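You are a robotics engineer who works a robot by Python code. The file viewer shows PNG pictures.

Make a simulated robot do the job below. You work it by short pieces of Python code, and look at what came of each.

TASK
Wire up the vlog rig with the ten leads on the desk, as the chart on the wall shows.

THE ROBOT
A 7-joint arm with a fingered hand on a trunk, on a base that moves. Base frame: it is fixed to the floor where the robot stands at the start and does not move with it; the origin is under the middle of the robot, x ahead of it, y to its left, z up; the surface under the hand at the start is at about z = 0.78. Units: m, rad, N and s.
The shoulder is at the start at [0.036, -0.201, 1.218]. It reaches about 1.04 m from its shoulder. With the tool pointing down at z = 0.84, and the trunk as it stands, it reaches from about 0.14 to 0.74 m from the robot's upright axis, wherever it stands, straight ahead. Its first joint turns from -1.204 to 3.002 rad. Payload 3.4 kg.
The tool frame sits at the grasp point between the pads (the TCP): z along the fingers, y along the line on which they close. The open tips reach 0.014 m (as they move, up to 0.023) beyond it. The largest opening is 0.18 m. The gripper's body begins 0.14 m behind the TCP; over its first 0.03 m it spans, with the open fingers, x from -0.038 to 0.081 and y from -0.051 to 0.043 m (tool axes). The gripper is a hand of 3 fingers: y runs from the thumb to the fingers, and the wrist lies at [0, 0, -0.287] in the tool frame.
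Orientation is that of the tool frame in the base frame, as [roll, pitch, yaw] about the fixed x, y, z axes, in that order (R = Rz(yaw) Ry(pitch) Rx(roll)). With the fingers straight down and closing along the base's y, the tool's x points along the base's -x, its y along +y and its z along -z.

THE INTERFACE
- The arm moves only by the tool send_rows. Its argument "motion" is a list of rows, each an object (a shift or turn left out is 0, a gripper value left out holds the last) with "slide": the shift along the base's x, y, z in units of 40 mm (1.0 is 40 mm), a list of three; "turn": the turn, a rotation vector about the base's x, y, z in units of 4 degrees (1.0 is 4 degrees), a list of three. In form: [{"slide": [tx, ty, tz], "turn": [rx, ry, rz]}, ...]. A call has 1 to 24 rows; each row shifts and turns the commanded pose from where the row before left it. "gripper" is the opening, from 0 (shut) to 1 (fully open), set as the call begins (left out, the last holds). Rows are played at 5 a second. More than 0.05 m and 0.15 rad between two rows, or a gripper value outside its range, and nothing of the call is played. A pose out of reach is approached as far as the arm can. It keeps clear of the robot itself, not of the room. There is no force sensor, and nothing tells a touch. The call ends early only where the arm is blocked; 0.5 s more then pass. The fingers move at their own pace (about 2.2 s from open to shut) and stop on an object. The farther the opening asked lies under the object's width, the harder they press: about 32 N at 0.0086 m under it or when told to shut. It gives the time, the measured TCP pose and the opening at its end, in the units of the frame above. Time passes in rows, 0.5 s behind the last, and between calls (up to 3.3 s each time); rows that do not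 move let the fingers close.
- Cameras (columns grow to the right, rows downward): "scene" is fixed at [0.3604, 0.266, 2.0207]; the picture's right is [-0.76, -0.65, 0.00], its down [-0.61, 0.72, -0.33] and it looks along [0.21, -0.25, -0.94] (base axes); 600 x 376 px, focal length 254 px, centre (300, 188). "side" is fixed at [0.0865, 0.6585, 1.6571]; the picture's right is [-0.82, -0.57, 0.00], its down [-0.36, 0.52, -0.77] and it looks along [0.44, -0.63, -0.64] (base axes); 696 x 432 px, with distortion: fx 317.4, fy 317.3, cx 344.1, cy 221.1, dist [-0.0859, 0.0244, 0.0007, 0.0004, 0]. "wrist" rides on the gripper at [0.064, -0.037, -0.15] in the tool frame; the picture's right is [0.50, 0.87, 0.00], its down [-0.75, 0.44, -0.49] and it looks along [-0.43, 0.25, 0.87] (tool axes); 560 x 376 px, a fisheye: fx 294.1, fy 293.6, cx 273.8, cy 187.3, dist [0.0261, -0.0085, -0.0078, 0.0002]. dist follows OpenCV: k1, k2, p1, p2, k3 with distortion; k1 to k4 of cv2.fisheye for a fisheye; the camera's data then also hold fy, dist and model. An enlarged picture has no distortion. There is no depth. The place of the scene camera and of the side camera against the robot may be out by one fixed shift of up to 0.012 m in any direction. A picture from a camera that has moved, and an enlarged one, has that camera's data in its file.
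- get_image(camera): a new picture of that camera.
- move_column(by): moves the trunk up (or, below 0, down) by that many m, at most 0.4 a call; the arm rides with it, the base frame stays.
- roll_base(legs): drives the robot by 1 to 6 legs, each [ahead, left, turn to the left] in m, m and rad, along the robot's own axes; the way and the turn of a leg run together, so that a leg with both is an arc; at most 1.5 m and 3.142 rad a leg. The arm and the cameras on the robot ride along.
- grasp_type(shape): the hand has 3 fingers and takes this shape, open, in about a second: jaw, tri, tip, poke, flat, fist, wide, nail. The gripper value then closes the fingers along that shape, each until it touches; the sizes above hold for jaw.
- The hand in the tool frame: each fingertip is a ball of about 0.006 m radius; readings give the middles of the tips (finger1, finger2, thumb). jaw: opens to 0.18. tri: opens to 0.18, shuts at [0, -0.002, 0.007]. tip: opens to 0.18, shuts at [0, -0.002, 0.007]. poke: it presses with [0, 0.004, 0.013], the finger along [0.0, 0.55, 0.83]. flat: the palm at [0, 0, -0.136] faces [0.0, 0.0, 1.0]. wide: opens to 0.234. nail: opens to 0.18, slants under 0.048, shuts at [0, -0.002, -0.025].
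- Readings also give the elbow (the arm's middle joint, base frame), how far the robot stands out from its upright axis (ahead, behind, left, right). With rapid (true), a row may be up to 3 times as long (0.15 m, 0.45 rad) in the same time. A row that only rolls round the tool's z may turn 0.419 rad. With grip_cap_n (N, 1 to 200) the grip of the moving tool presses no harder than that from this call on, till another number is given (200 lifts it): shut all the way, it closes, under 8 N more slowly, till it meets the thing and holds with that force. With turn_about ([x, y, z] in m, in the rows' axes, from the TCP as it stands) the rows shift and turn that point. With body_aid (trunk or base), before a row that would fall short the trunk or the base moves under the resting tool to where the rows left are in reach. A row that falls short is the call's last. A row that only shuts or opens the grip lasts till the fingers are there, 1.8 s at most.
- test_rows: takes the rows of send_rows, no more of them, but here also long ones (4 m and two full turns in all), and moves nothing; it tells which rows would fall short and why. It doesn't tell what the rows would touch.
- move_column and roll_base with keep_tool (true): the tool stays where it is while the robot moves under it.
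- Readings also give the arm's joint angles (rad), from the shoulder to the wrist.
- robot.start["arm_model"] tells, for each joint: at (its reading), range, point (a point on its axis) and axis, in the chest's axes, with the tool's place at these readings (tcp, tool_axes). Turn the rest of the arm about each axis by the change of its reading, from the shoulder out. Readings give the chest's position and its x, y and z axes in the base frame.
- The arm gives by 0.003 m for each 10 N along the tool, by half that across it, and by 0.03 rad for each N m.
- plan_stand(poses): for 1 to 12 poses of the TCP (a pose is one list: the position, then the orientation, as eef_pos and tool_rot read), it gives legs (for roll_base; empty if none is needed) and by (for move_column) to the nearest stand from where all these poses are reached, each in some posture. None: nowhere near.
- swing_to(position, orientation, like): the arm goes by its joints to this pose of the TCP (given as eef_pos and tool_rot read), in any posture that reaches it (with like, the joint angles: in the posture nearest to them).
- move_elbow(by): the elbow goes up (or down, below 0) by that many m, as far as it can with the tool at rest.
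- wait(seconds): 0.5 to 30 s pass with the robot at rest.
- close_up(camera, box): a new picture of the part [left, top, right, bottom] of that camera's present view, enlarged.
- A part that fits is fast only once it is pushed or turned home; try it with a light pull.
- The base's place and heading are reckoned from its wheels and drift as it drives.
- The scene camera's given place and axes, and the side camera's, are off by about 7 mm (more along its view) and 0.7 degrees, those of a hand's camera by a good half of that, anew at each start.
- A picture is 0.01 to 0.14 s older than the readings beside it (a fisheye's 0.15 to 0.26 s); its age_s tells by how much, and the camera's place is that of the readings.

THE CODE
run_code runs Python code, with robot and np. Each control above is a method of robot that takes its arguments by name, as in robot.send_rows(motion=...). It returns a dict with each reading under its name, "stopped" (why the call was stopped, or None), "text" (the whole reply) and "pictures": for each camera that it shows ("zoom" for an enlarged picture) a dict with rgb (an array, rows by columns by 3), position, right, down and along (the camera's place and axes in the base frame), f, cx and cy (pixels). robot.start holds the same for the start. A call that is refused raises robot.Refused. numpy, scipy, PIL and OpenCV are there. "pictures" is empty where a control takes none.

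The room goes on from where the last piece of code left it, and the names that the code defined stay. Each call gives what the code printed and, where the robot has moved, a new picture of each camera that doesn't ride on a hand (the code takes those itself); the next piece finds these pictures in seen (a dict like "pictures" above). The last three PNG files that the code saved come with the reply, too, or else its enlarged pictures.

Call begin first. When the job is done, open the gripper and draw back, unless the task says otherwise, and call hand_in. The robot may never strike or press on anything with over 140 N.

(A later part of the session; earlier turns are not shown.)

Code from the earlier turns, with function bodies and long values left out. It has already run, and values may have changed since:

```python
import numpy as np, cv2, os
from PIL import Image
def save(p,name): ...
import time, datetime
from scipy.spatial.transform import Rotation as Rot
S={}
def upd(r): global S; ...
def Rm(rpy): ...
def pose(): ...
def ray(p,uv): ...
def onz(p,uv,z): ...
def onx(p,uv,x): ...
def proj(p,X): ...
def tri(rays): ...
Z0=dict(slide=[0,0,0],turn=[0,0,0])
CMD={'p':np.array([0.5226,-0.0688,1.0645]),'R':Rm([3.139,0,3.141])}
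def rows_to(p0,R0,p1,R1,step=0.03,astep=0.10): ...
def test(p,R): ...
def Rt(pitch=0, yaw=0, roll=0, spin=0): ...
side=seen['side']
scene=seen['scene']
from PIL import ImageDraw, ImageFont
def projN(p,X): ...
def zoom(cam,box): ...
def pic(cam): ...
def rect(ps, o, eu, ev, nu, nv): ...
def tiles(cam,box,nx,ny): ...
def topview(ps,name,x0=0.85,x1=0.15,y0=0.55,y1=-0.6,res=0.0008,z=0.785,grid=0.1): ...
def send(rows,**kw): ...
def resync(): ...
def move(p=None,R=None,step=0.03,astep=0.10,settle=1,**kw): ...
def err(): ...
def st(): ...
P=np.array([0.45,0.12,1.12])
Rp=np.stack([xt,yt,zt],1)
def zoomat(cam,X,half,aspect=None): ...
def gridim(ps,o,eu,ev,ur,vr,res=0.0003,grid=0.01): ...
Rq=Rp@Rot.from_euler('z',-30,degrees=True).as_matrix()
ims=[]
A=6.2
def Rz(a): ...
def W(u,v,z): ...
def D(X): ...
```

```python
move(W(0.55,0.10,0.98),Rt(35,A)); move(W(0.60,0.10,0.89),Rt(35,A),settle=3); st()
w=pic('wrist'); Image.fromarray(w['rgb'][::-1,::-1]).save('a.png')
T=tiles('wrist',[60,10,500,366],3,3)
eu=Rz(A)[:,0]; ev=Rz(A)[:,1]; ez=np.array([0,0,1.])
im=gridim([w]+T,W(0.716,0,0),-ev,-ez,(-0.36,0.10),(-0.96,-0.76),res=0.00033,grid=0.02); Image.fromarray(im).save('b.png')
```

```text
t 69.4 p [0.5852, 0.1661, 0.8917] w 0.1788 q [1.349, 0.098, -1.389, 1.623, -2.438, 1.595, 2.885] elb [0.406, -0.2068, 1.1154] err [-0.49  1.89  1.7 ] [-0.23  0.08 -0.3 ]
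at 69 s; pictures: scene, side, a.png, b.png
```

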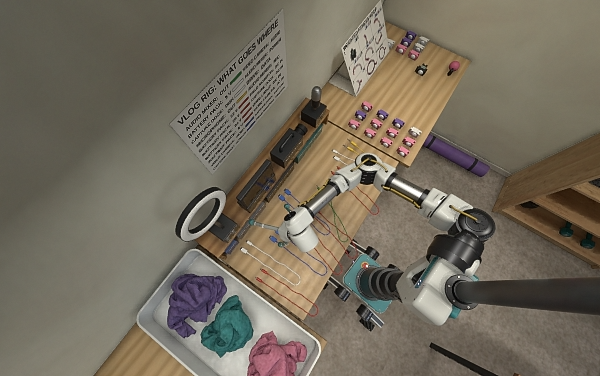

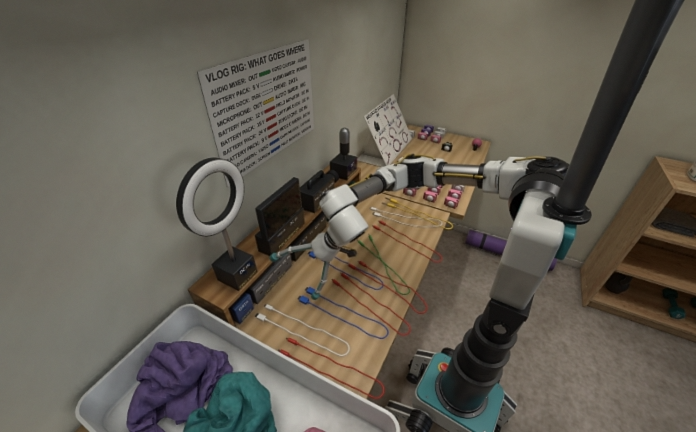

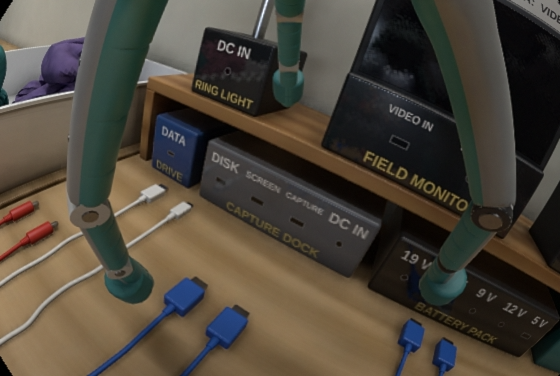

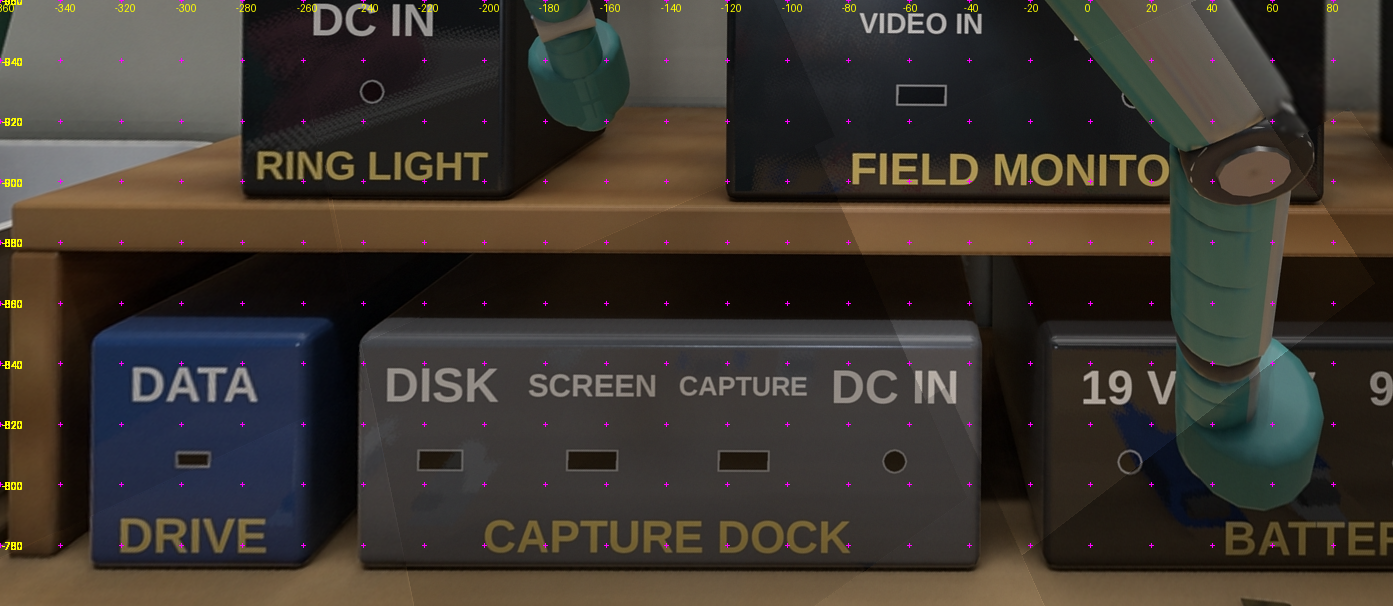

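```python
VIEWS=[]
def grab(tl=True,nx=3,ny=2,box=(50,30,510,340)):
    w=pic('wrist'); T=tiles('wrist',list(box),nx,ny) if tl else []
    d=dict(w=w,T=T,p=np.array(S['eef_pos']),R=Rm(S['tool_rot']),cp=CMD['p'].copy(),cR=CMD['R'].copy(),q=np.array(S['joint angles']),S={k:v for k,v in S.items() if k not in('pictures',)})
    VIEWS.append(d); return d
grab()
plan=[(0.60,0.22,0.91,35,0,0),(0.58,0.20,0.90,45,-15,-20),(0.60,0.0,0.90,30,10,20),(0.60,-0.08,0.89,35,0,0),(0.58,-0.12,0.92,45,-20,-15)]
for u,v,z,pi,ya,sp in plan:
    tx=test(W(u,v,z),Rt(pi,A+ya,0,sp)); print(tx)
    if 'every row' not in tx: continue
    move(W(u,v,z),Rt(pi,A+ya,0,sp),settle=4); st(); grab()
Image.fromarray(np.vstack([np.hstack([V['w']['rgb'][::-1,::-1] for V in VIEWS[i:i+3]]) for i in (0,len(VIEWS)-3)])).save('a.png')
```

```text
every row is in reach
fingertips at the last pose, as now bent (base frame): [[0.504, 0.323, 0.856], [0.64, 0.339, 0.952], [0.588, 0.188, 0.904]]
t 72.0 p [0.5717, 0.2836, 0.9108] w 0.1788 q [1.379, -0.208, -1.375, 1.318, -2.466, 1.6, 2.878] elb [0.3968, -0.0939, 1.1349] err [-1.03  0.09  0.8 ] [-0.23  0.08 -0.3 ]
every row is in reach
fingertips at the last pose, as now bent (base frame): [[0.497, 0.288, 0.829], [0.615, 0.329, 0.94], [0.57, 0.169, 0.919]]
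t 73.4 p [0.5551, 0.2622, 0.901] w 0.1788 q [1.415, -0.286, -1.538, 1.353, -2.569, 1.756, 2.911] elb [0.3884, -0.0584, 1.1422] err [0.09 0.73 1.  ] [-0.08 -0.04 -0.03]
every row is in reach
fingertips at the last pose, as now bent (base frame): [[0.527, 0.122, 0.864], [0.674, 0.105, 0.942], [0.597, -0.028, 0.878]]
t 76.6 p [0.5948, 0.0667, 0.9011] w 0.1788 q [1.311, 0.393, -1.285, 1.77, -2.274, 1.503, 2.908] elb [0.389, -0.3208, 1.1137] err [-1.69  1.9   1.1 ] [-0.16  0.08  0.17]
every row is in reach
fingertips at the last pose, as now bent (base frame): [[0.537, 0.026, 0.837], [0.673, 0.04, 0.933], [0.62, -0.11, 0.885]]
t 78.1 p [0.6029, -0.0152, 0.8909] w 0.1788 q [1.335, 0.562, -1.365, 1.908, -2.358, 1.471, 2.759] elb [0.3645, -0.3765, 1.1274] err [-2.23 -0.47  0.9 ] [-0.21 -0.03  0.04]
every row is in reach
fingertips at the last pose, as now bent (base frame): [[0.538, -0.016, 0.851], [0.66, -0.002, 0.964], [0.591, -0.15, 0.933]]
t 79.6 p [0.5891, -0.0553, 0.9225] w 0.1788 q [1.391, 0.513, -1.435, 2.039, -2.539, 1.772, 2.923] elb [0.3793, -0.3593, 1.1403] err [-0.47  1.36  2.5 ] [-0.08 -0.13 -0.19]
at 80 s; pictures: scene, side, a.png
```

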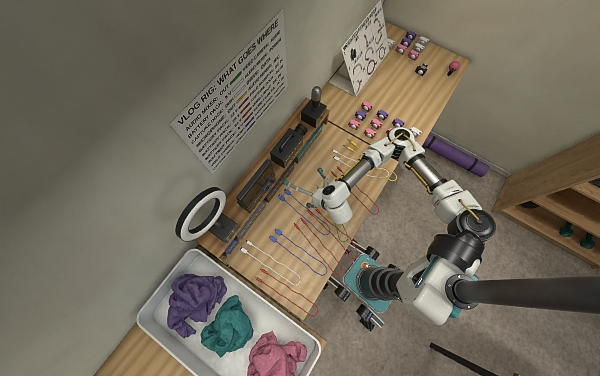

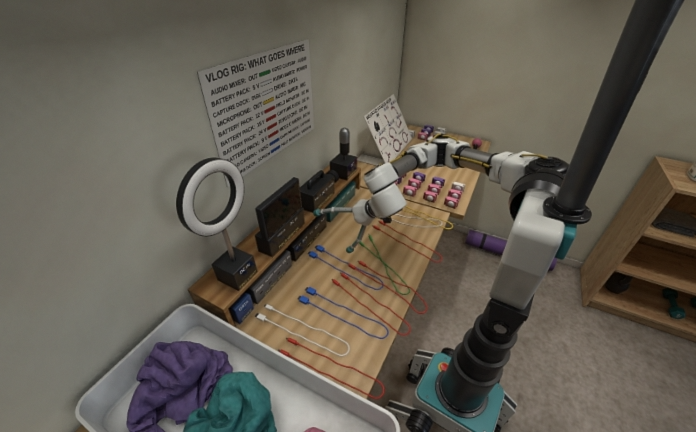

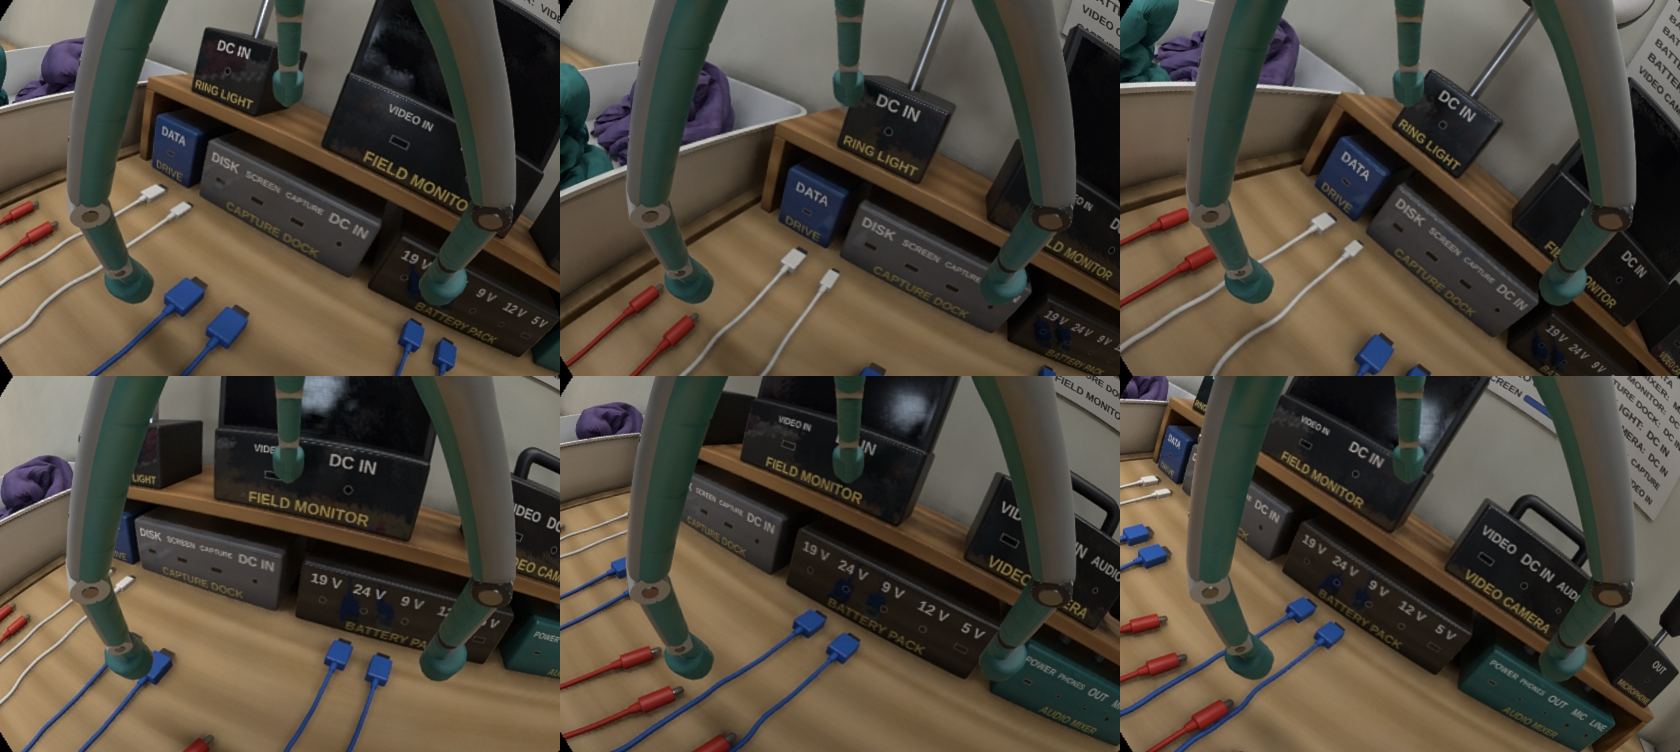

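```python
plan=[(0.60,-0.20,0.90,30,8,20),(0.60,-0.28,0.89,35,0,0),(0.58,-0.33,0.92,45,-18,-15),(0.60,-0.40,0.90,30,8,20),(0.60,-0.47,0.90,35,0,0),(0.56,-0.40,0.98,20,-10,0),(0.55,-0.1,0.98,20,-10,10),(0.55,0.15,0.98,20,-10,-10)]
for u,v,z,pi,ya,sp in plan:
    tx=test(W(u,v,z),Rt(pi,A+ya,0,sp))
    if 'every row' not in tx: print(tx); continue
    move(W(u,v,z),Rt(pi,A+ya,0,sp),settle=4); st(); grab()
ims=[V['w']['rgb'][::-1,::-1] for V in VIEWS[6:]]; ims+= [ims[0]*0]*(9-len(ims))
Image.fromarray(np.vstack([np.hstack(ims[i:i+3]) for i in (0,3,6)])).save('a.png')
V=VIEWS[7]
im=gridim([V['w']]+V['T'],W(0.716,0,0),-ev,-ez,(0.10,0.56),(-0.96,-0.76),res=0.00033,grid=0.02); Image.fromarray(im).save('b.png')
```

```text
t 81.5 p [0.6166, -0.1328, 0.9004] w 0.1788 q [1.283, 0.862, -1.241, 1.878, -2.114, 1.307, 2.658] elb [0.3, -0.4739, 1.1362] err [-1.49  1.23  0.4 ] [-0.17  0.03  0.16]
t 83.0 p [0.6243, -0.2097, 0.8924] w 0.1788 q [1.271, 1.025, -1.286, 1.929, -2.194, 1.187, 2.417] elb [0.2513, -0.5135, 1.1492] err [-2.43  3.86  2.4 ] [ 0.16  0.07 -0.2 ]
t 84.5 p [0.6119, -0.262, 0.9221] w 0.1788 q [1.307, 1.086, -1.323, 2.119, -2.464, 1.365, 2.588] elb [0.2327, -0.5273, 1.1631] err [-0.35  3.43  2.1 ] [-0.24  0.07 -0.13]
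t 86.4 p [0.6405, -0.3315, 0.9029] w 0.1788 q [1.253, 1.203, -1.239, 1.688, -1.833, 1.059, 2.171] elb [0.1938, -0.5469, 1.1677] err [0.81 1.36 2.9 ] [ 0.03  0.   -0.19]
t 87.9 p [0.6471, -0.4017, 0.9011] w 0.1788 q [1.21, 1.302, -1.234, 1.667, -1.862, 0.93, 1.869] elb [0.1602, -0.5624, 1.1737] err [-0.15  0.75  1.1 ] [-0.18  0.09  0.19]
t 89.6 p [0.6005, -0.3343, 0.9811] w 0.1788 q [1.426, 1.14, -1.196, 1.73, -1.831, 1.499, 2.189] elb [0.2198, -0.5399, 1.1944] err [0.58 2.88 1.1 ] [-0.13  0.18  0.16]
t 92.7 p [0.5579, -0.0389, 0.9827] w 0.1788 q [1.515, 0.538, -1.278, 1.826, -1.951, 1.733, 3.011] elb [0.3806, -0.371, 1.1897] err [0.32 1.12 2.7 ] [ 0.02 -0.03  0.02]
t 95.4 p [0.5296, 0.2085, 0.9803] w 0.1788 q [1.585, -0.084, -1.368, 1.377, -2.004, 1.74, 2.843] elb [0.4178, -0.1372, 1.2075] err [-0.98 -0.02  0.3 ] [-0.28  0.29  0.17]
at 95 s; pictures: scene, side, a.png, b.png
```

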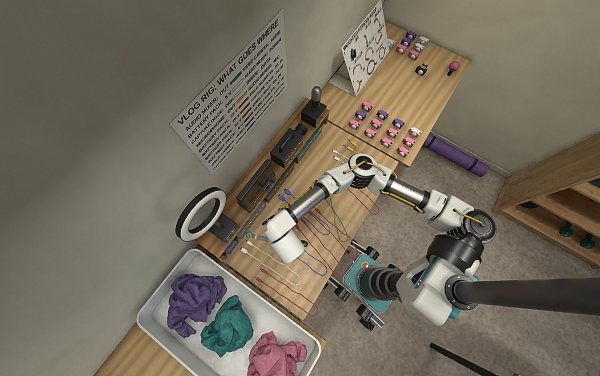

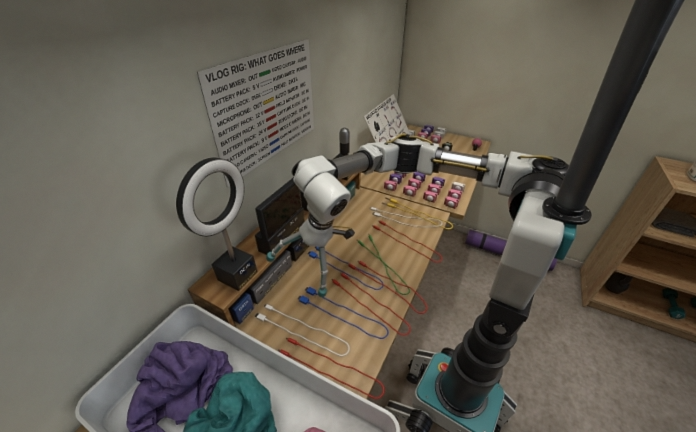

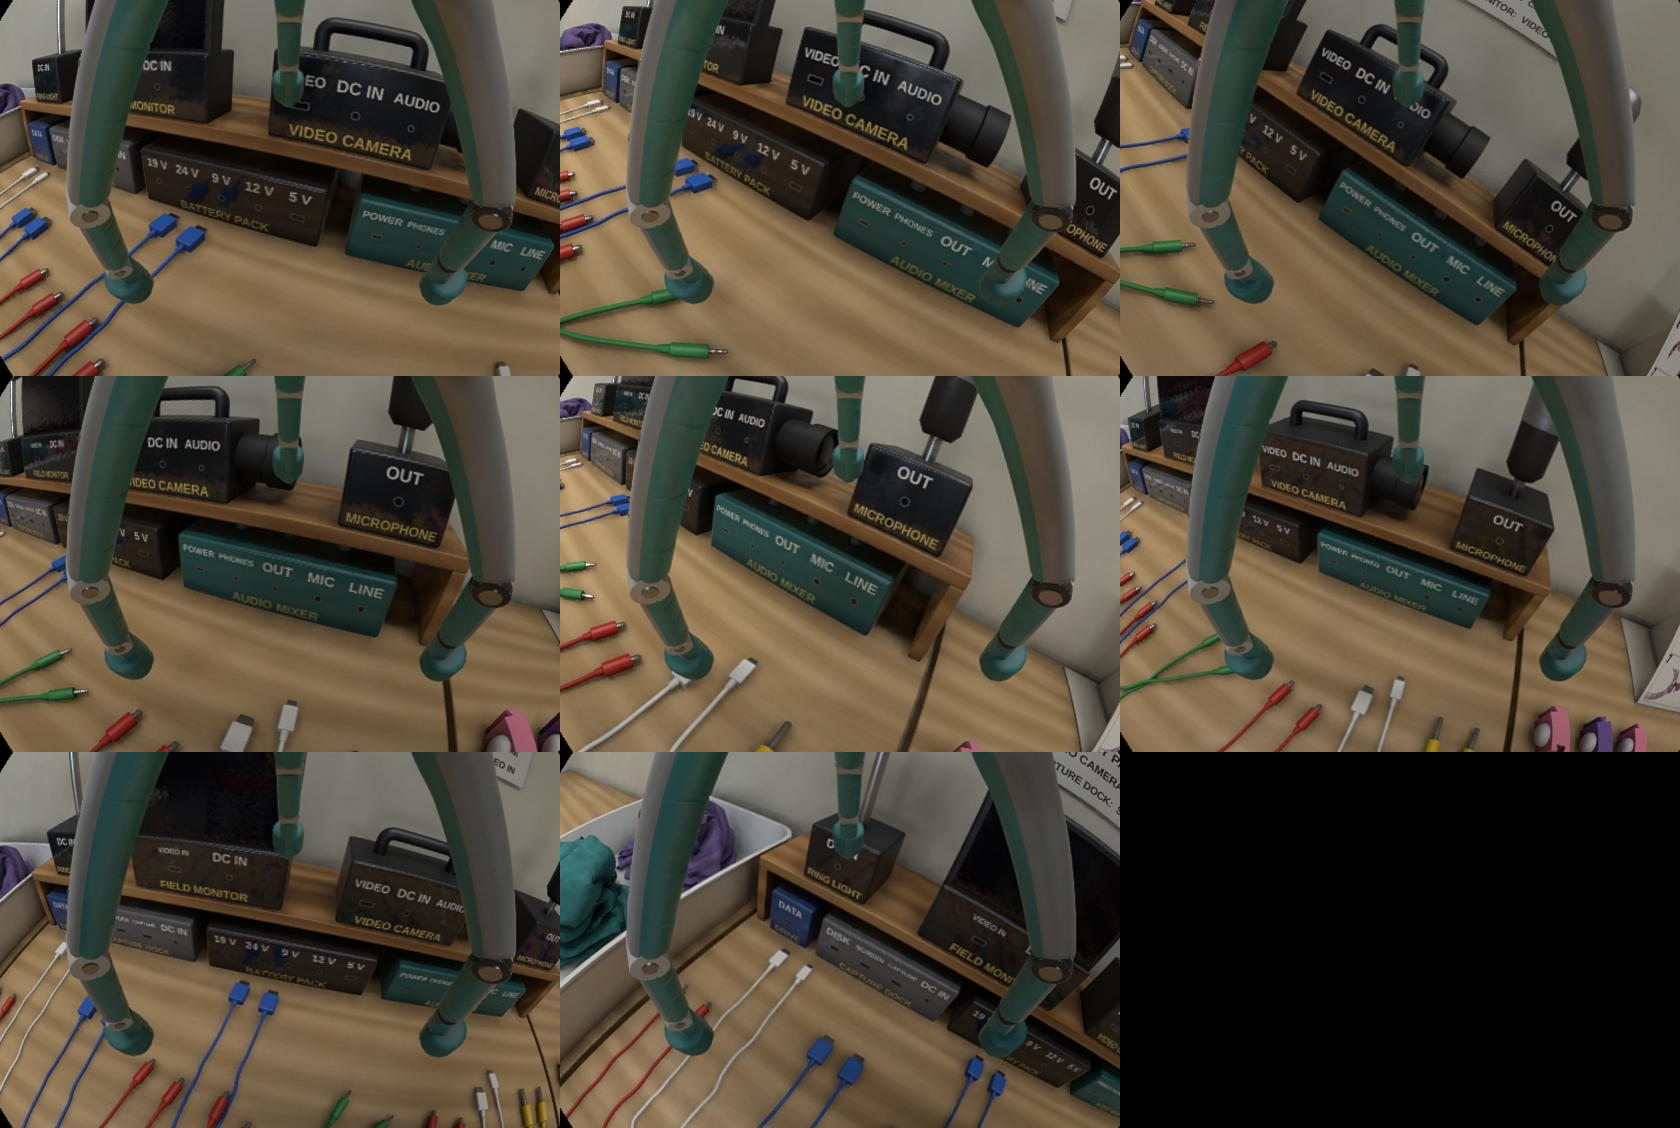

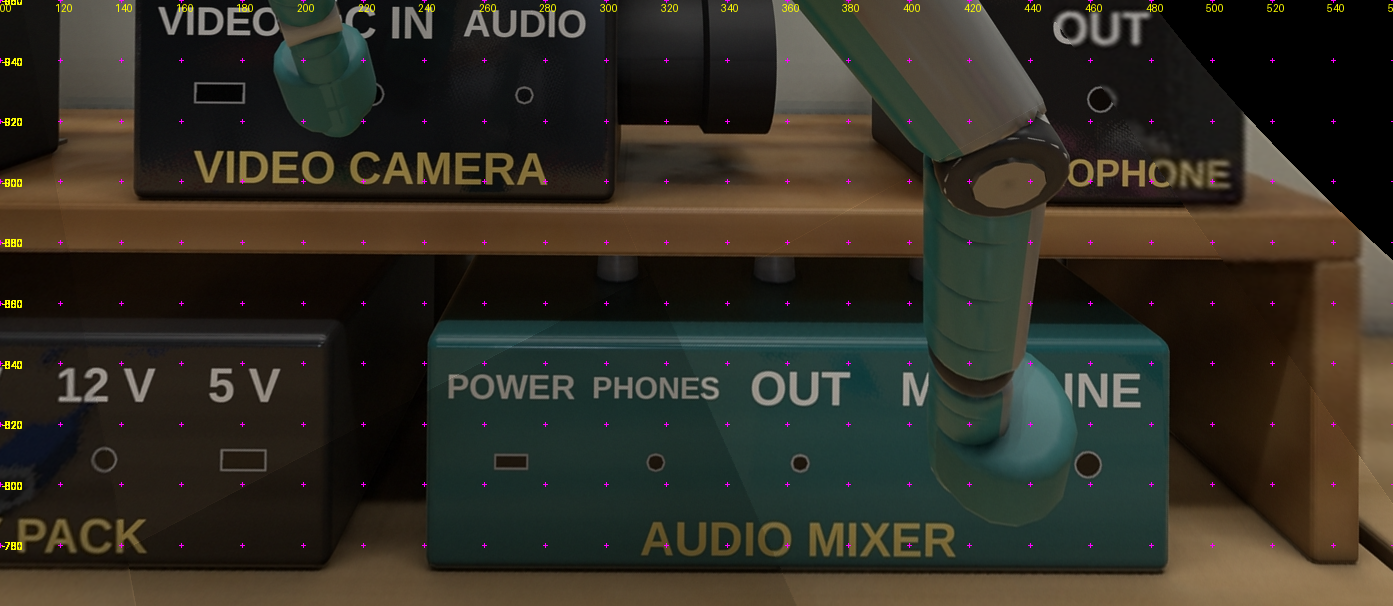

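```python
from scipy.optimize import least_squares
def campose(p): return np.array(p['position'],float), Rot.from_matrix(np.stack([p['right'],p['down'],p['along']],1)).as_matrix()
def withpose(p,pos,Rc):
    q=dict(p); q['position']=np.array(pos); q['right']=Rc[:,0]; q['down']=Rc[:,1]; q['along']=Rc[:,2]; return q
# nominal hand-eye
hs=[(V['R'].T@(campose(V['w'])[0]-V['p']),V['R'].T@campose(V['w'])[1]) for V in VIEWS]
HE0_t=np.mean([h[0] for h in hs],0); HE0_R=Rot.from_matrix([h[1] for h in hs]).mean().as_matrix(); print(HE0_t,np.std([h[0] for h in hs],0),HE0_R)
mk=np.zeros((376,560),np.uint8)
for poly in [[(92,0),(172,0),(142,100),(120,200),(137,255),(160,280),(152,310),(103,308),(96,265),(63,225),(66,130)],[(270,0),(308,0),(308,112),(270,112)],[(408,0),(502,0),(520,130),(520,225),(477,275),(470,308),(416,308),(416,275),(443,250),(466,205),(448,110)]]:
    cv2.fillPoly(mk,[np.array(poly)],255)
OPENMASK=np.ascontiguousarray(mk[::-1,::-1])
FACES=dict(drive=[0.716,0.255,0.332,0.773,0.846,[1]],dock=[0.716,0.037,0.24,0.773,0.846,[0]],batt=[0.716,-0.21,0.015,0.773,0.846,[4]],mixer=[0.716,-0.485,-0.243,0.773,0.846,[9]],
 ring=[0.726,0.198,0.285,0.888,0.958,[1]],mon=[0.726,-0.08,0.12,0.888,0.958,[0,3]],cam=[0.726,-0.305,-0.143,0.888,0.958,[6]],mic=[0.726,-0.51,-0.42,0.888,0.958,[10]])
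for V in VIEWS: V['pos'],V['Rc']=campose(V['w'])
RES=0.00025
def facerect(V,f,pad=0.012,mask=OPENMASK):
    u,v0,v1,z0,z1=FACES[f][:5]
    o=W(u,v1+pad,z1+pad); nu=int((v1-v0+2*pad)/RES); nv=int((z1-z0+2*pad)/RES)
    ps=[withpose(p,V['pos'],V['Rc']) for p in V['T']]
    g=cv2.cvtColor(rect(ps,o,-ev*RES,-ez*RES,nu,nv),cv2.COLOR_RGB2GRAY)
    mp=withpose(V['w'],V['pos'],V['Rc']); mp['rgb']=np.repeat((255-mask)[...,None],3,2)
    m=rect([mp],o,-ev*RES,-ez*RES,nu,nv)[...,0]>200
    ok=[dict(p,rgb=np.full_like(p['rgb'],255)) for p in ps]
    m&=rect(ok,o,-ev*RES,-ez*RES,nu,nv)[...,0]>200
    return g,m,o
def subpix(c):
    j,i=np.unravel_index(np.argmax(c),c.shape); s=c[j,i]
    if not(0<i<c.shape[1]-1 and 0<j<c.shape[0]-1): return None
    di=0.5*(c[j,i-1]-c[j,i+1])/(c[j,i-1]-2*s+c[j,i+1]); dj=0.5*(c[j-1,i]-c[j+1,i])/(c[j-1,i]-2*s+c[j+1,i])
    return i+di,j+dj,s
def tracks(sr=36,hp=28):
    PT=[];OB=[]
    for f,F in FACES.items():
        rs={}
        for k,V in enumerate(VIEWS):
            dv=abs(D(V['pos'])[1]-(F[1]+F[2])/2)
            if dv<0.38: rs[k]=facerect(V,f)
        for ref in F[5]:
            g,m,o=rs[ref]; me=cv2.erode(m.astype(np.uint8),np.ones((2*hp+1,2*hp+1),np.uint8),borderValue=0)
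            b=int(0.012/RES)+hp-4; me[:b]=0; me[-b:]=0; me[:,:b]=0; me[:,-b:]=0
            c=cv2.goodFeaturesToTrack(cv2.GaussianBlur(g,(0,0),1.5),60,0.03,36,mask=me,blockSize=15)
            for x,y in c.reshape(-1,2).astype(int):
                tpl=g[y-hp:y+hp+1,x-hp:x+hp+1]; obs=[]
                for k,(g2,m2,o2) in rs.items():
                    y0,x0=max(0,y-hp-sr),max(0,x-hp-sr)
                    s=subpix(cv2.matchTemplate(g2[y0:y+hp+sr+1,x0:x+hp+sr+1],tpl,cv2.TM_CCOEFF_NORMED))
                    if s is None or s[2]<0.88: continue
                    xx,yy=x0+s[0]+hp,y0+s[1]+hp
                    if not m2[int(yy)-hp:int(yy)+hp+1,int(xx)-hp:int(xx)+hp+1].all(): continue
                    X=o-ev*RES*xx-ez*RES*yy; dc=VIEWS[k]['Rc'].T@(X-VIEWS[k]['pos']); obs.append((k,dc/np.linalg.norm(dc)))
                if len(obs)>=3:
                    for k,dc in obs: OB.append((len(PT),k,dc))
                    PT.append((f,o-ev*RES*x-ez*RES*y))
    return PT,OB
t0=time.time(); PT,OB=tracks(); print(len(PT),len(OB),time.time()-t0)
import collections; print(collections.Counter(f for f,_ in PT), collections.Counter(k for _,k,_ in OB))
```

```text
[ 0.064  -0.0374 -0.1506] [0.0011 0.0008 0.0009] [[ 0.5003 -0.7537 -0.4262]
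 [ 0.8658  0.4354  0.2465]
 [-0.0002 -0.4924  0.8704]]
210 1161 18.675475120544434
Counter({'mixer': 40, 'mon': 39, 'dock': 37, 'batt': 34, 'cam': 25, 'ring': 14, 'mic': 11, 'drive': 10}) Counter({12: 126, 5: 113, 0: 105, 3: 92, 4: 91, 8: 85, 13: 84, 2: 83, 6: 77, 11: 76, 9: 67, 7: 57, 1: 54, 10: 51})
at 95 s; pictures: none, as the robot has not moved
```

```python
from scipy.sparse import lil_matrix
FN=list(FACES)
def tool_reading(V):
    cp,cR=campose(V['w']); R2=cR@HE0_R.T; p2=cp-R2@HE0_t
    return (V['p']+p2)/2, Rot.from_matrix([V['R'],R2]).mean().as_matrix()
def BA(PT,OB,he=np.zeros(6)):
    n=len(VIEWS); m=len(PT)
    TR=[tool_reading(V) for V in VIEWS]
    pi_=np.array([o[0] for o in OB]); ki=np.array([o[1] for o in OB]); dc=np.array([o[2] for o in OB])
    fi=np.array([FN.index(f) for f,_ in PT]); vc=np.array([(FACES[f][1]+FACES[f][2])/2 for f in FN])
    P0=np.array([D(X) for _,X in PT])
    Tp=np.array([t[0] for t in TR]); TRm=np.array([t[1] for t in TR])
    x0=np.concatenate([he,np.zeros(6*n),np.array([[FACES[f][0],0] for f in FN]).ravel(),P0[:,1:].ravel()])
    def unpack(x):
        he=x[:6]; dv=x[6:6+6*n].reshape(n,6); fp=x[6+6*n:6+6*n+16].reshape(8,2); pv=x[6+6*n+16:].reshape(m,2)
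        Rt_=Rot.from_rotvec(dv[:,3:]).as_matrix()@TRm; pt=Tp+dv[:,:3]
        Rc=Rt_@(Rot.from_rotvec(he[3:]).as_matrix()@HE0_R); pc=pt+Rt_@(HE0_t+he[:3])
        U=fp[fi,0]+fp[fi,1]*(pv[:,0]-vc[fi]); X=np.stack([U,pv[:,0],pv[:,1]],1)@Rz(A).T
        return he,dv,fp,X,Rt_,pt,Rc,pc
    def res(x):
        he,dv,fp,X,Rt_,pt,Rc,pc=unpack(x)
        c=np.einsum('nji,nj->ni',Rc[ki],X[pi_]-pc[ki]); c/=np.linalg.norm(c,axis=1)[:,None]
        e=(c-dc)/0.0004; nr=np.linalg.norm(e,axis=1,keepdims=True); e=e/np.sqrt(np.sqrt(1+(nr/2)**2))
        return np.concatenate([e.ravel(),(dv/np.array([6e-4]*3+[0.002]*3)).ravel(),he/np.array([0.004]*3+[0.008]*3)])
    sp=lil_matrix((3*len(OB)+6*n+6,len(x0)),dtype=int)
    for i,(pp,k,_) in enumerate(OB):
        for c in list(range(6))+list(range(6+6*k,12+6*k))+[6+6*n+2*fi[pp],7+6*n+2*fi[pp],22+6*n+2*pp,23+6*n+2*pp]: sp[3*i:3*i+3,c]=1
    for i in range(6*n): sp[3*len(OB)+i,6+i]=1
    for i in range(6): sp[3*len(OB)+6*n+i,i]=1
    from scipy.optimize._numdiff import approx_derivative, group_columns
    gr=group_columns(sp); x=x0.copy()
    for it in range(15):
        r=res(x); J=approx_derivative(res,x,sparsity=(sp,gr),method='2-point',abs_step=1e-7); H=(J.T@J).toarray()
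        dx=-np.linalg.solve(H+1e-3*np.eye(len(x)),J.T@r); x+=dx
        if np.abs(dx).max()<1e-7: break
    r=res(x); print('it',it,'rms',np.sqrt(np.mean(r[:3*len(OB)]**2)),'prior rms',np.sqrt(np.mean(r[3*len(OB):-6]**2)),'he sd',np.sqrt(np.diag(np.linalg.inv(H))[:6])*1000)
    return unpack(x)
he,dv,fp,XP,Rt_,pt,Rc,pc=BA(PT,OB)
print('he',he*1000); print({f:(round(a,4),round(np.degrees(b),2)) for f,(a,b) in zip(FN,fp)})
for k,V in enumerate(VIEWS):
    print(k,(dv[k]*1000).round(1),'vs cmd',((pt[k]-V['cp'])*1000).round(1),(Rot.from_matrix(Rt_[k]@V['cR'].T).as_rotvec()*1000).round(1))
```

```text
it 14 rms 3.7341588105974752 prior rms 0.8432874662186656 he sd [1.023  1.2386 1.1687 1.0735 2.0172 1.038 ]
he [ 1.5911  0.3402 -6.5144 13.4145 -3.1806 -8.8195]
{'drive': (np.float64(0.6936), np.float64(0.15)), 'dock': (np.float64(0.6927), np.float64(-0.28)), 'batt': (np.float64(0.6959), np.float64(0.19)), 'mixer': (np.float64(0.7035), np.float64(-0.03)), 'ring': (np.float64(0.6989), np.float64(-0.42)), 'mon': (np.float64(0.7004), np.float64(-0.41)), 'cam': (np.float64(0.7029), np.float64(-1.19)), 'mic': (np.float64(0.7058), np.float64(0.06))}
0 [-0.7  0.   0.3  0.5  1.2  0.3] vs cmd [-1.   1.8  2.6] [-3.4  3.5 -3.3]
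1 [ 0.   1.1 -0.6 -0.2 -0.   1.6] vs cmd [-0.5  1.3  0.3] [-3.7  2.  -2.4]
2 [ 0.3 -0.9 -0.1  2.2  0.4 -1.1] vs cmd [0.5 0.7 1.7] [ 0.2 -0.5 -1.1]
3 [ 0.2 -1.3  1.1 -0.6 -0.4 -2.2] vs cmd [-2.1  0.4  1.6] [-4.2  0.8 -0.1]
4 [-0.5  0.5  0.8  0.3 -0.4 -0.9] vs cmd [-2.2  0.2  1.2] [-3.3  0.2 -1.8]
5 [-0.4  0.  -1.1 -0.8  1.5  2.9] vs cmd [-0.4  1.1  1.4] [-2.3 -1.1  0.2]
6 [ 0.5  0.7 -0.6  0.6  0.4  0.4] vs cmd [-1.   2.2  1.1] [-1.5 -0.3  3.3]
7 [ 1.1  0.5 -0.2  0.  -0.3  1.1] vs cmd [-2.   4.4  1.6] [ 3.1  1.5 -2. ]
8 [-0.1  0.   0.  -0.4  0.1  1.2] vs cmd [-0.6  2.6  2. ] [-5.   1.1 -1.7]
9 [-0.4 -0.4  0.9 -1.4 -0.4  1.4] vs cmd [0.2 1.4 2.9] [-0.3 -0.  -2.6]
10 [ 0.1 -0.2 -0.5  0.7  0.8 -0.6] vs cmd [0.1 1.3 0.7] [-2.1  2.1  2.6]
11 [-0.   0.  -0.1  0.1 -0.3 -1.2] vs cmd [-0.1  2.4  1.2] [-2.3  3.2  1.5]
12 [-1.1 -0.4 -0.7 -2.2  1.6 -2.8] vs cmd [-0.3  0.9  2.4] [-2.5  1.3 -3.1]
13 [ 1.1  0.3  0.6 -1.  -2.7  0.6] vs cmd [-0.1 -0.3  0.9] [-6.4  1.4  3.8]
at 95 s; pictures: none, as the robot has not moved
```

```python
def applyBA():
    for k,V in enumerate(VIEWS): V['pos'],V['Rc']=pc[k],Rc[k]
    XD=XP@Rz(A)
    for i,f in enumerate(FN):
        FACES[f][0]=fp[i,0]
        idx=[j for j,(g,_) in enumerate(PT) if g==f]
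        sh=np.mean(XD[idx]-np.array([D(PT[j][1]) for j in idx]),0)
        FACES[f][1]+=sh[1];FACES[f][2]+=sh[1];FACES[f][3]+=sh[2];FACES[f][4]+=sh[2]
for it in range(2):
    applyBA(); PT,OB=tracks(sr=16 if it==0 else 8); print(len(PT),len(OB))
    he,dv,fp,XP,Rt_,pt,Rc,pc=BA(PT,OB,he)
    print('he',he*1000); print({f:(round(float(a),4),round(float(np.degrees(b)),2)) for f,(a,b) in zip(FN,fp)})
for k,V in enumerate(VIEWS):
    print(k,(dv[k]*1000).round(1),'vs cmd',((pt[k]-V['cp'])*1000).round(1),(Rot.from_matrix(Rt_[k]@V['cR'].T).as_rotvec()*1000).round(1))
```

```text
111 563
Traceback (most recent call last):
  File "code16", line 12, in <module>
    he,dv,fp,XP,Rt_,pt,Rc,pc=BA(PT,OB,he)
                             ~~^^^^^^^^^^
  File "code15", line 37, in BA
    r=res(x); print('it',it,'rms',np.sqrt(np.mean(r[:3*len(OB)]**2)),'prior rms',np.sqrt(np.mean(r[3*len(OB):-6]**2)),'he sd',np.sqrt(np.diag(np.linalg.inv(H))[:6])*1000)
                                                                                                                                              ~~~~~~~~~~~~~^^^
numpy.linalg.LinAlgError: Singular matrix
at 95 s; pictures: none, as the robot has not moved
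```

```python
V=VIEWS[0]
for p in [V['w']]+V['T']: print(p['position'],p['along'],p['right'],p['f'],p['cx'],p['cy'],p['rgb'].shape)
g,m,o=facerect(VIEWS[0],'dock'); g2,m2,o=facerect(VIEWS[3],'dock'); g3,m3,o=facerect(VIEWS[2],'dock')
Image.fromarray(np.vstack([g,g2,g3])).save('a.png')
```

```text
[0.4519 0.1144 0.9801] [ 0.816   0.3332 -0.4724] [-0.5003  0.8165 -0.2885] 294.1 273.8 187.3 (376, 560, 3)
[0.4519 0.1144 0.9801] [ 0.816   0.3332 -0.4724] [-0.5003  0.8165 -0.2885] 653.2 714.4 532.7 (560, 560, 3)
[0.4519 0.1144 0.9801] [ 0.816   0.3332 -0.4724] [-0.5003  0.8165 -0.2885] 660.7 716.2 39.9 (560, 560, 3)
[0.4519 0.1144 0.9801] [ 0.816   0.3332 -0.4724] [-0.5003  0.8165 -0.2885] 909.6 257.0 560.6 (560, 560, 3)
[0.4519 0.1144 0.9801] [ 0.816   0.3332 -0.4724] [-0.5003  0.8165 -0.2885] 917.6 256.8 13.7 (560, 560, 3)
[0.4519 0.1144 0.9801] [ 0.816   0.3332 -0.4724] [-0.5003  0.8165 -0.2885] 611.2 -172.2 525.3 (560, 560, 3)
[0.4519 0.1144 0.9801] [ 0.816   0.3332 -0.4724] [-0.5003  0.8165 -0.2885] 618.7 -174.3 46.8 (560, 560, 3)
at 95 s; pictures: a.png
```

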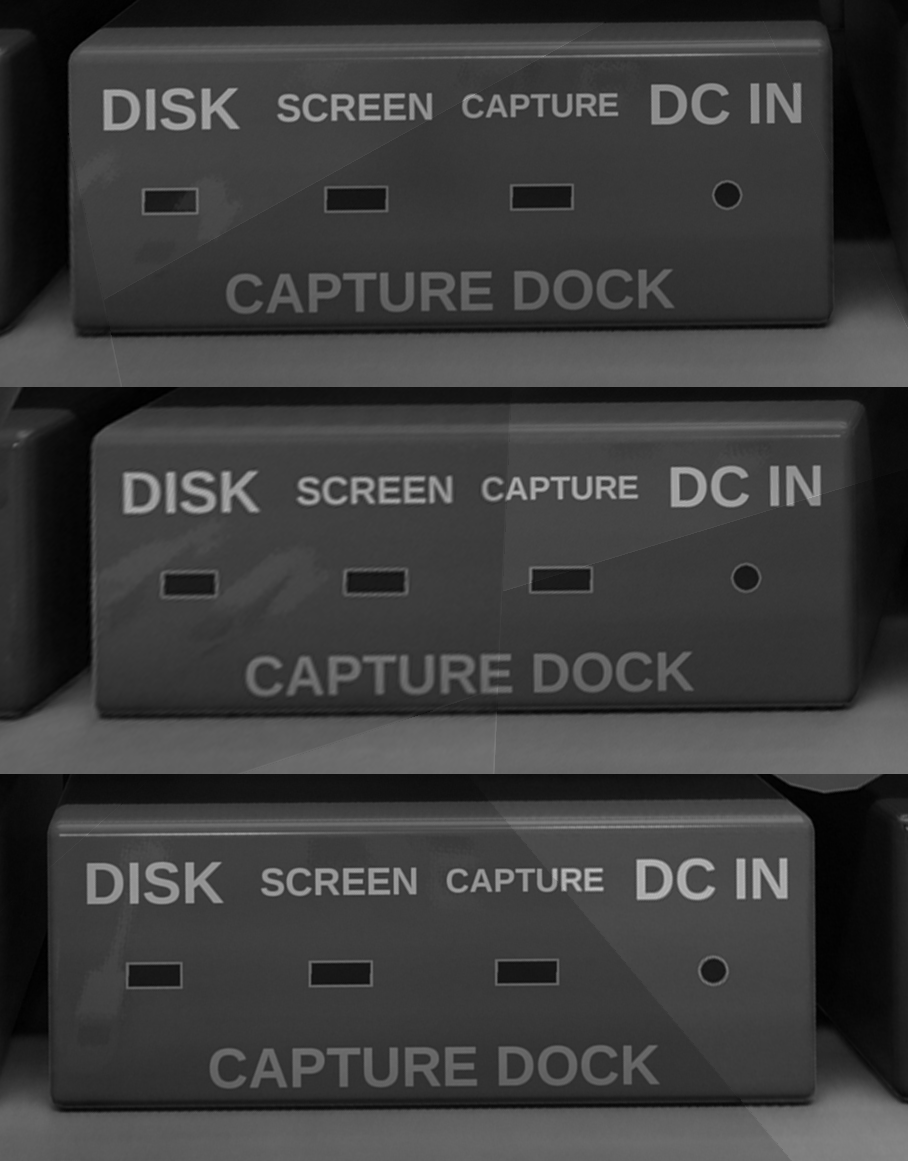

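```python
from scipy.optimize._numdiff import approx_derivative, group_columns
def BA(PT,OB,he=np.zeros(6)):
    n=len(VIEWS); m=len(PT)
    TR=[tool_reading(V) for V in VIEWS]
    pi_=np.array([o[0] for o in OB]); ki=np.array([o[1] for o in OB]); dc=np.array([o[2] for o in OB])
    fi=np.array([FN.index(f) for f,_ in PT]); vc=np.array([(FACES[f][1]+FACES[f][2])/2 for f in FN])
    P0=np.array([D(X) for _,X in PT])
    Tp=np.array([t[0] for t in TR]); TRm=np.array([t[1] for t in TR])
    x0=np.concatenate([he,np.zeros(6*n),np.array([[FACES[f][0],0] for f in FN]).ravel(),P0[:,1:].ravel()])
    def unpack(x):
        he=x[:6]; dv=x[6:6+6*n].reshape(n,6); fp=x[6+6*n:6+6*n+16].reshape(8,2); pv=x[6+6*n+16:].reshape(m,2)
        Rt_=Rot.from_rotvec(dv[:,3:]).as_matrix()@TRm; pt=Tp+dv[:,:3]
        Rc=Rt_@(Rot.from_rotvec(he[3:]).as_matrix()@HE0_R); pc=pt+Rt_@(HE0_t+he[:3])
        U=fp[fi,0]+fp[fi,1]*(pv[:,0]-vc[fi]); X=np.stack([U,pv[:,0],pv[:,1]],1)@Rz(A).T
        return he,dv,fp,X,Rt_,pt,Rc,pc
    def res(x):
        he,dv,fp,X,Rt_,pt,Rc,pc=unpack(x)
        c=np.einsum('nji,nj->ni',Rc[ki],X[pi_]-pc[ki]); c/=np.linalg.norm(c,axis=1)[:,None]
        e=(c-dc)/0.0003
        return np.concatenate([e.ravel(),(dv/np.array([6e-4]*3+[0.002]*3)).ravel(),he/np.array([0.004]*3+[0.008]*3)])
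    sp=lil_matrix((3*len(OB)+6*n+6,len(x0)),dtype=int)
    for i,(pp,k,_) in enumerate(OB):
        for c in list(range(6))+list(range(6+6*k,12+6*k))+[6+6*n+2*fi[pp],7+6*n+2*fi[pp],22+6*n+2*pp,23+6*n+2*pp]: sp[3*i:3*i+3,c]=1
    for i in range(6*n): sp[3*len(OB)+i,6+i]=1
    for i in range(6): sp[3*len(OB)+6*n+i,i]=1
    gr=group_columns(sp); x=x0.copy()
    for it in range(20):
        r=res(x); J=approx_derivative(res,x,sparsity=(sp,gr),method='2-point',abs_step=1e-7).tocsr()
        nr=np.linalg.norm(r[:3*len(OB)].reshape(-1,3),axis=1); c=max(1.5,30*0.6**it)
        w=np.concatenate([np.repeat(1/(1+(nr/c)**2),3),np.ones(6*n+6)])
        JW=J.multiply(w[:,None]).tocsr(); H=(JW.T@J).toarray()+1e-2*np.eye(len(x))
        dx=-np.linalg.solve(H,JW.T@r); x=x+dx
    print('dx',np.abs(dx).max(),'median',np.median(nr),'p90',np.percentile(nr,90),'prior rms',np.sqrt(np.mean(r[3*len(OB):-6]**2)),'he sd',np.sqrt(np.diag(np.linalg.inv(H))[:6])*1000)
    return unpack(x)
FACES=dict(drive=[0.716,0.255,0.332,0.773,0.846,[1]],dock=[0.716,0.037,0.24,0.773,0.846,[0]],batt=[0.716,-0.21,0.015,0.773,0.846,[4]],mixer=[0.716,-0.485,-0.243,0.773,0.846,[9]],
 ring=[0.726,0.198,0.285,0.888,0.958,[1]],mon=[0.726,-0.08,0.12,0.888,0.958,[0,3]],cam=[0.726,-0.305,-0.143,0.888,0.958,[6]],mic=[0.726,-0.51,-0.42,0.888,0.958,[10]])
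for V in VIEWS: V['pos'],V['Rc']=campose(V['w'])
he=np.zeros(6)
for it in range(3):
    PT,OB=tracks(sr=[36,12,6][it]); print(len(PT),len(OB))
    he,dv,fp,XP,Rt_,pt,Rc,pc=BA(PT,OB,he)
    print('he',he*1000); print({f:(round(float(a),4),round(float(np.degrees(b)),2)) for f,(a,b) in zip(FN,fp)})
    applyBA()
for k,V in enumerate(VIEWS):
    print(k,(dv[k]*1000).round(1),'vs cmd',((pt[k]-V['cp'])*1000).round(1),(Rot.from_matrix(Rt_[k]@V['cR'].T).as_rotvec()*1000).round(1))
```

```text
210 1161
dx 5.239151386722817e-08 median 0.2150365402043615 p90 0.6889422774795482 prior rms 0.5584348891641249 he sd [0.8976 1.1392 1.0339 0.872  0.7096 0.9166]
he [ 1.5704  0.0495 -2.9478  5.4845 -3.6234 -6.4006]
{'drive': (0.7022, -0.47), 'dock': (0.7032, -0.41), 'batt': (0.7048, -0.37), 'mixer': (0.7067, -0.39), 'ring': (0.7105, -0.41), 'mon': (0.712, -0.38), 'cam': (0.7137, -0.37), 'mic': (0.7154, -0.36)}
205 1251
dx 3.478714082774804e-08 median 0.1961609669275449 p90 0.7679970235087 prior rms 0.5670362227613451 he sd [0.8955 1.1351 1.0315 0.8665 0.6668 0.9056]
he [ 1.5782  0.038  -2.9641  5.6085 -3.5886 -6.3185]
{'drive': (0.7022, -0.46), 'dock': (0.7032, -0.41), 'batt': (0.7048, -0.38), 'mixer': (0.7067, -0.38), 'ring': (0.7105, -0.37), 'mon': (0.712, -0.39), 'cam': (0.7137, -0.35), 'mic': (0.7153, -0.32)}
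205 1246
dx 3.171768817285544e-08 median 0.19943610312325205 p90 0.7405218501800412 prior rms 0.5700122041368546 he sd [0.8955 1.1351 1.0315 0.8665 0.6669 0.9057]
he [ 1.5726  0.0295 -2.98    5.6251 -3.5104 -6.3201]
{'drive': (0.7022, -0.46), 'dock': (0.7032, -0.41), 'batt': (0.7048, -0.37), 'mixer': (0.7066, -0.38), 'ring': (0.7105, -0.34), 'mon': (0.712, -0.4), 'cam': (0.7137, -0.35), 'mic': (0.7153, -0.33)}
0 [-0.6  0.1  0.6 -0.1  1.5  0.2] vs cmd [-0.9  1.9  2.8] [-4.   3.8 -3.5]
1 [ 0.2  0.8 -0.3 -0.1  0.7  0.6] vs cmd [-0.3  0.9  0.5] [-3.7  2.7 -3.4]
2 [ 0.1 -0.7 -0.2  0.4  0.4 -0.1] vs cmd [0.3 1.  1.6] [-1.5 -0.5 -0. ]
3 [ 0.  -0.6  0.5 -1.1 -0.5 -0.7] vs cmd [-2.3  1.1  1. ] [-4.8  0.7  1.4]
4 [-0.2  0.3  0.3  0.8 -1.1  0.3] vs cmd [-1.9 -0.   0.6] [-2.8 -0.6 -0.6]
5 [-0.3  0.  -0.6  1.3  0.5  2.4] vs cmd [-0.4  1.1  1.9] [-0.2 -2.1 -0.3]
6 [-0.1  0.2  0.3  0.3  0.2  0.3] vs cmd [-1.7  1.6  1.9] [-1.8 -0.5  3.2]
7 [ 1.2 -0.1 -0.2 -0.4 -0.1  0.9] vs cmd [-1.9  3.8  1.6] [ 2.8  1.7 -2.2]
8 [-0.1 -0.5  0.1  0.6  0.1  0.9] vs cmd [-0.6  2.2  2. ] [-4.   1.1 -1.9]
9 [-0.6 -0.1  0.2 -0.4 -0.5  0.3] vs cmd [-0.1  1.6  2.3] [ 0.7 -0.1 -3.6]
10 [ 0.   0.3 -0.3  0.2  1.1 -0.7] vs cmd [0.  1.8 0.9] [-2.7  2.4  2.4]
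11 [ 0.2  0.3 -0.3 -0.5 -1.1 -0.9] vs cmd [0.1 2.6 0.9] [-2.9  2.4  1.8]
12 [-0.5 -0.2 -0.2 -1.8 -0.1 -2. ] vs cmd [0.3 1.1 2.8] [-2.1 -0.5 -2.3]
13 [ 0.8  0.3  0.3 -1.5 -0.3 -0.3] vs cmd [-0.5 -0.2  0.6] [-6.8  3.8  3. ]
at 95 s; pictures: none, as the robot has not moved
```

```python
HE_t=HE0_t+he[:3]; HE_R=Rot.from_rotvec(he[3:]).as_matrix()@HE0_R
Xall=XP.copy()
oldW={f:W(F[0],(F[1]+F[2])/2,0) for f,F in FACES.items()}
A=6.58; eu=Rz(A)[:,0]; ev=Rz(A)[:,1]
for f,F in FACES.items():
    d=D(oldW[f]); sh=d[1]-(F[1]+F[2])/2; F[0]=d[0]; F[1]+=sh; F[2]+=sh
    print(f,np.round(F[:5],4))
UL=np.mean([FACES[f][0] for f in ['drive','dock','batt','mixer']]); UU=np.mean([FACES[f][0] for f in ['ring','mon','cam','mic']]); print(UL,UU)
for f in FACES: FACES[f][0]=UL if f in ['drive','dock','batt','mixer'] else UU
def facemosaic(f,res=0.0002,pad=0.008,nbest=4):
    u,v0,v1,z0,z1=FACES[f][:5]
    o=W(u,v1+pad,z1+pad); nu=int((v1-v0+2*pad)/res); nv=int((z1-z0+2*pad)/res)
    I,J=np.meshgrid(np.arange(nu),np.arange(nv)); X=o-I[...,None]*ev*res-J[...,None]*ez*res
    acc=np.zeros((nv,nu,3)); ws=np.zeros((nv,nu))
    for V in VIEWS:
        if abs(D(V['pos'])[1]-(v0+v1)/2)>0.3: continue
        ps=[withpose(p,V['pos'],V['Rc']) for p in V['T']]
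        im=rect(ps,o,-ev*res,-ez*res,nu,nv)
        mp=withpose(V['w'],V['pos'],V['Rc']); mp['rgb']=np.repeat((255-OPENMASK)[...,None],3,2)
        m=(rect([mp],o,-ev*res,-ez*res,nu,nv)[...,0]>200)&(im.sum(2)>0)
        m=cv2.GaussianBlur(cv2.erode(m.astype(np.float32),np.ones((25,25))),(0,0),4)*m
        d=X-V['pos']; r=np.linalg.norm(d,axis=2); wgt=m*((d@eu)/r/r*0.25)**6
        acc+=im*wgt[...,None]; ws+=wgt
    return dict(rgb=(acc/np.maximum(ws,1e-12)[...,None]).astype(np.uint8),v=v1+pad,z=z1+pad,u=u,res=res)
MAP={f:facemosaic(f) for f in FACES}
def stack(ims,horizontal=True):
    if horizontal:
        h=max(i.shape[0] for i in ims); return np.hstack([np.pad(i,((0,h-i.shape[0]),(0,0),(0,0))) for i in ims])
    w=max(i.shape[1] for i in ims); return np.vstack([np.pad(i,((0,0),(0,w-i.shape[1]),(0,0))) for i in ims])
im=stack([stack([MAP[f]['rgb'] for f in fs]) for fs in (['drive','dock'],['batt','ring'],['mixer','mic'],['mon','cam'])],False)
Image.fromarray(np.clip(im*1.6,0,255).astype(np.uint8)).save('a.png')
for f in MAP: print(f,MAP[f]['rgb'].shape,MAP[f]['v'],MAP[f]['z'])
```

```text
drive [0.7041 0.2453 0.3223 0.7822 0.8552]
dock [0.7041 0.0287 0.2317 0.7809 0.8539]
batt [ 0.7042 -0.2158  0.0092  0.7814  0.8544]
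mixer [ 0.7042 -0.4928 -0.2508  0.7806  0.8536]
ring [0.7121 0.1911 0.2781 0.8934 0.9634]
mon [ 0.7121 -0.0858  0.1142  0.8942  0.9642]
cam [ 0.7122 -0.3098 -0.1478  0.8922  0.9622]
mic [ 0.7122 -0.5166 -0.4266  0.8916  0.9616]
0.7041389981332101 0.7121463430316155
drive (444, 464, 3) 0.33026805043930313 0.8631515825894376
dock (444, 1094, 3) 0.23967090105099684 0.8618555003732732
batt (444, 1204, 3) 0.017217989651906494 0.8624356395215673
mixer (444, 1290, 3) -0.24280515649384637 0.8616445500835022
ring (430, 514, 3) 0.28610218118211633 0.9713523060971084
mon (429, 1080, 3) 0.12220251232765988 0.9721761177632694
cam (429, 890, 3) -0.13980454684460633 0.9701735903751729
mic (429, 530, 3) -0.4185688990857423 0.969603881508763
at 95 s; pictures: a.png
```

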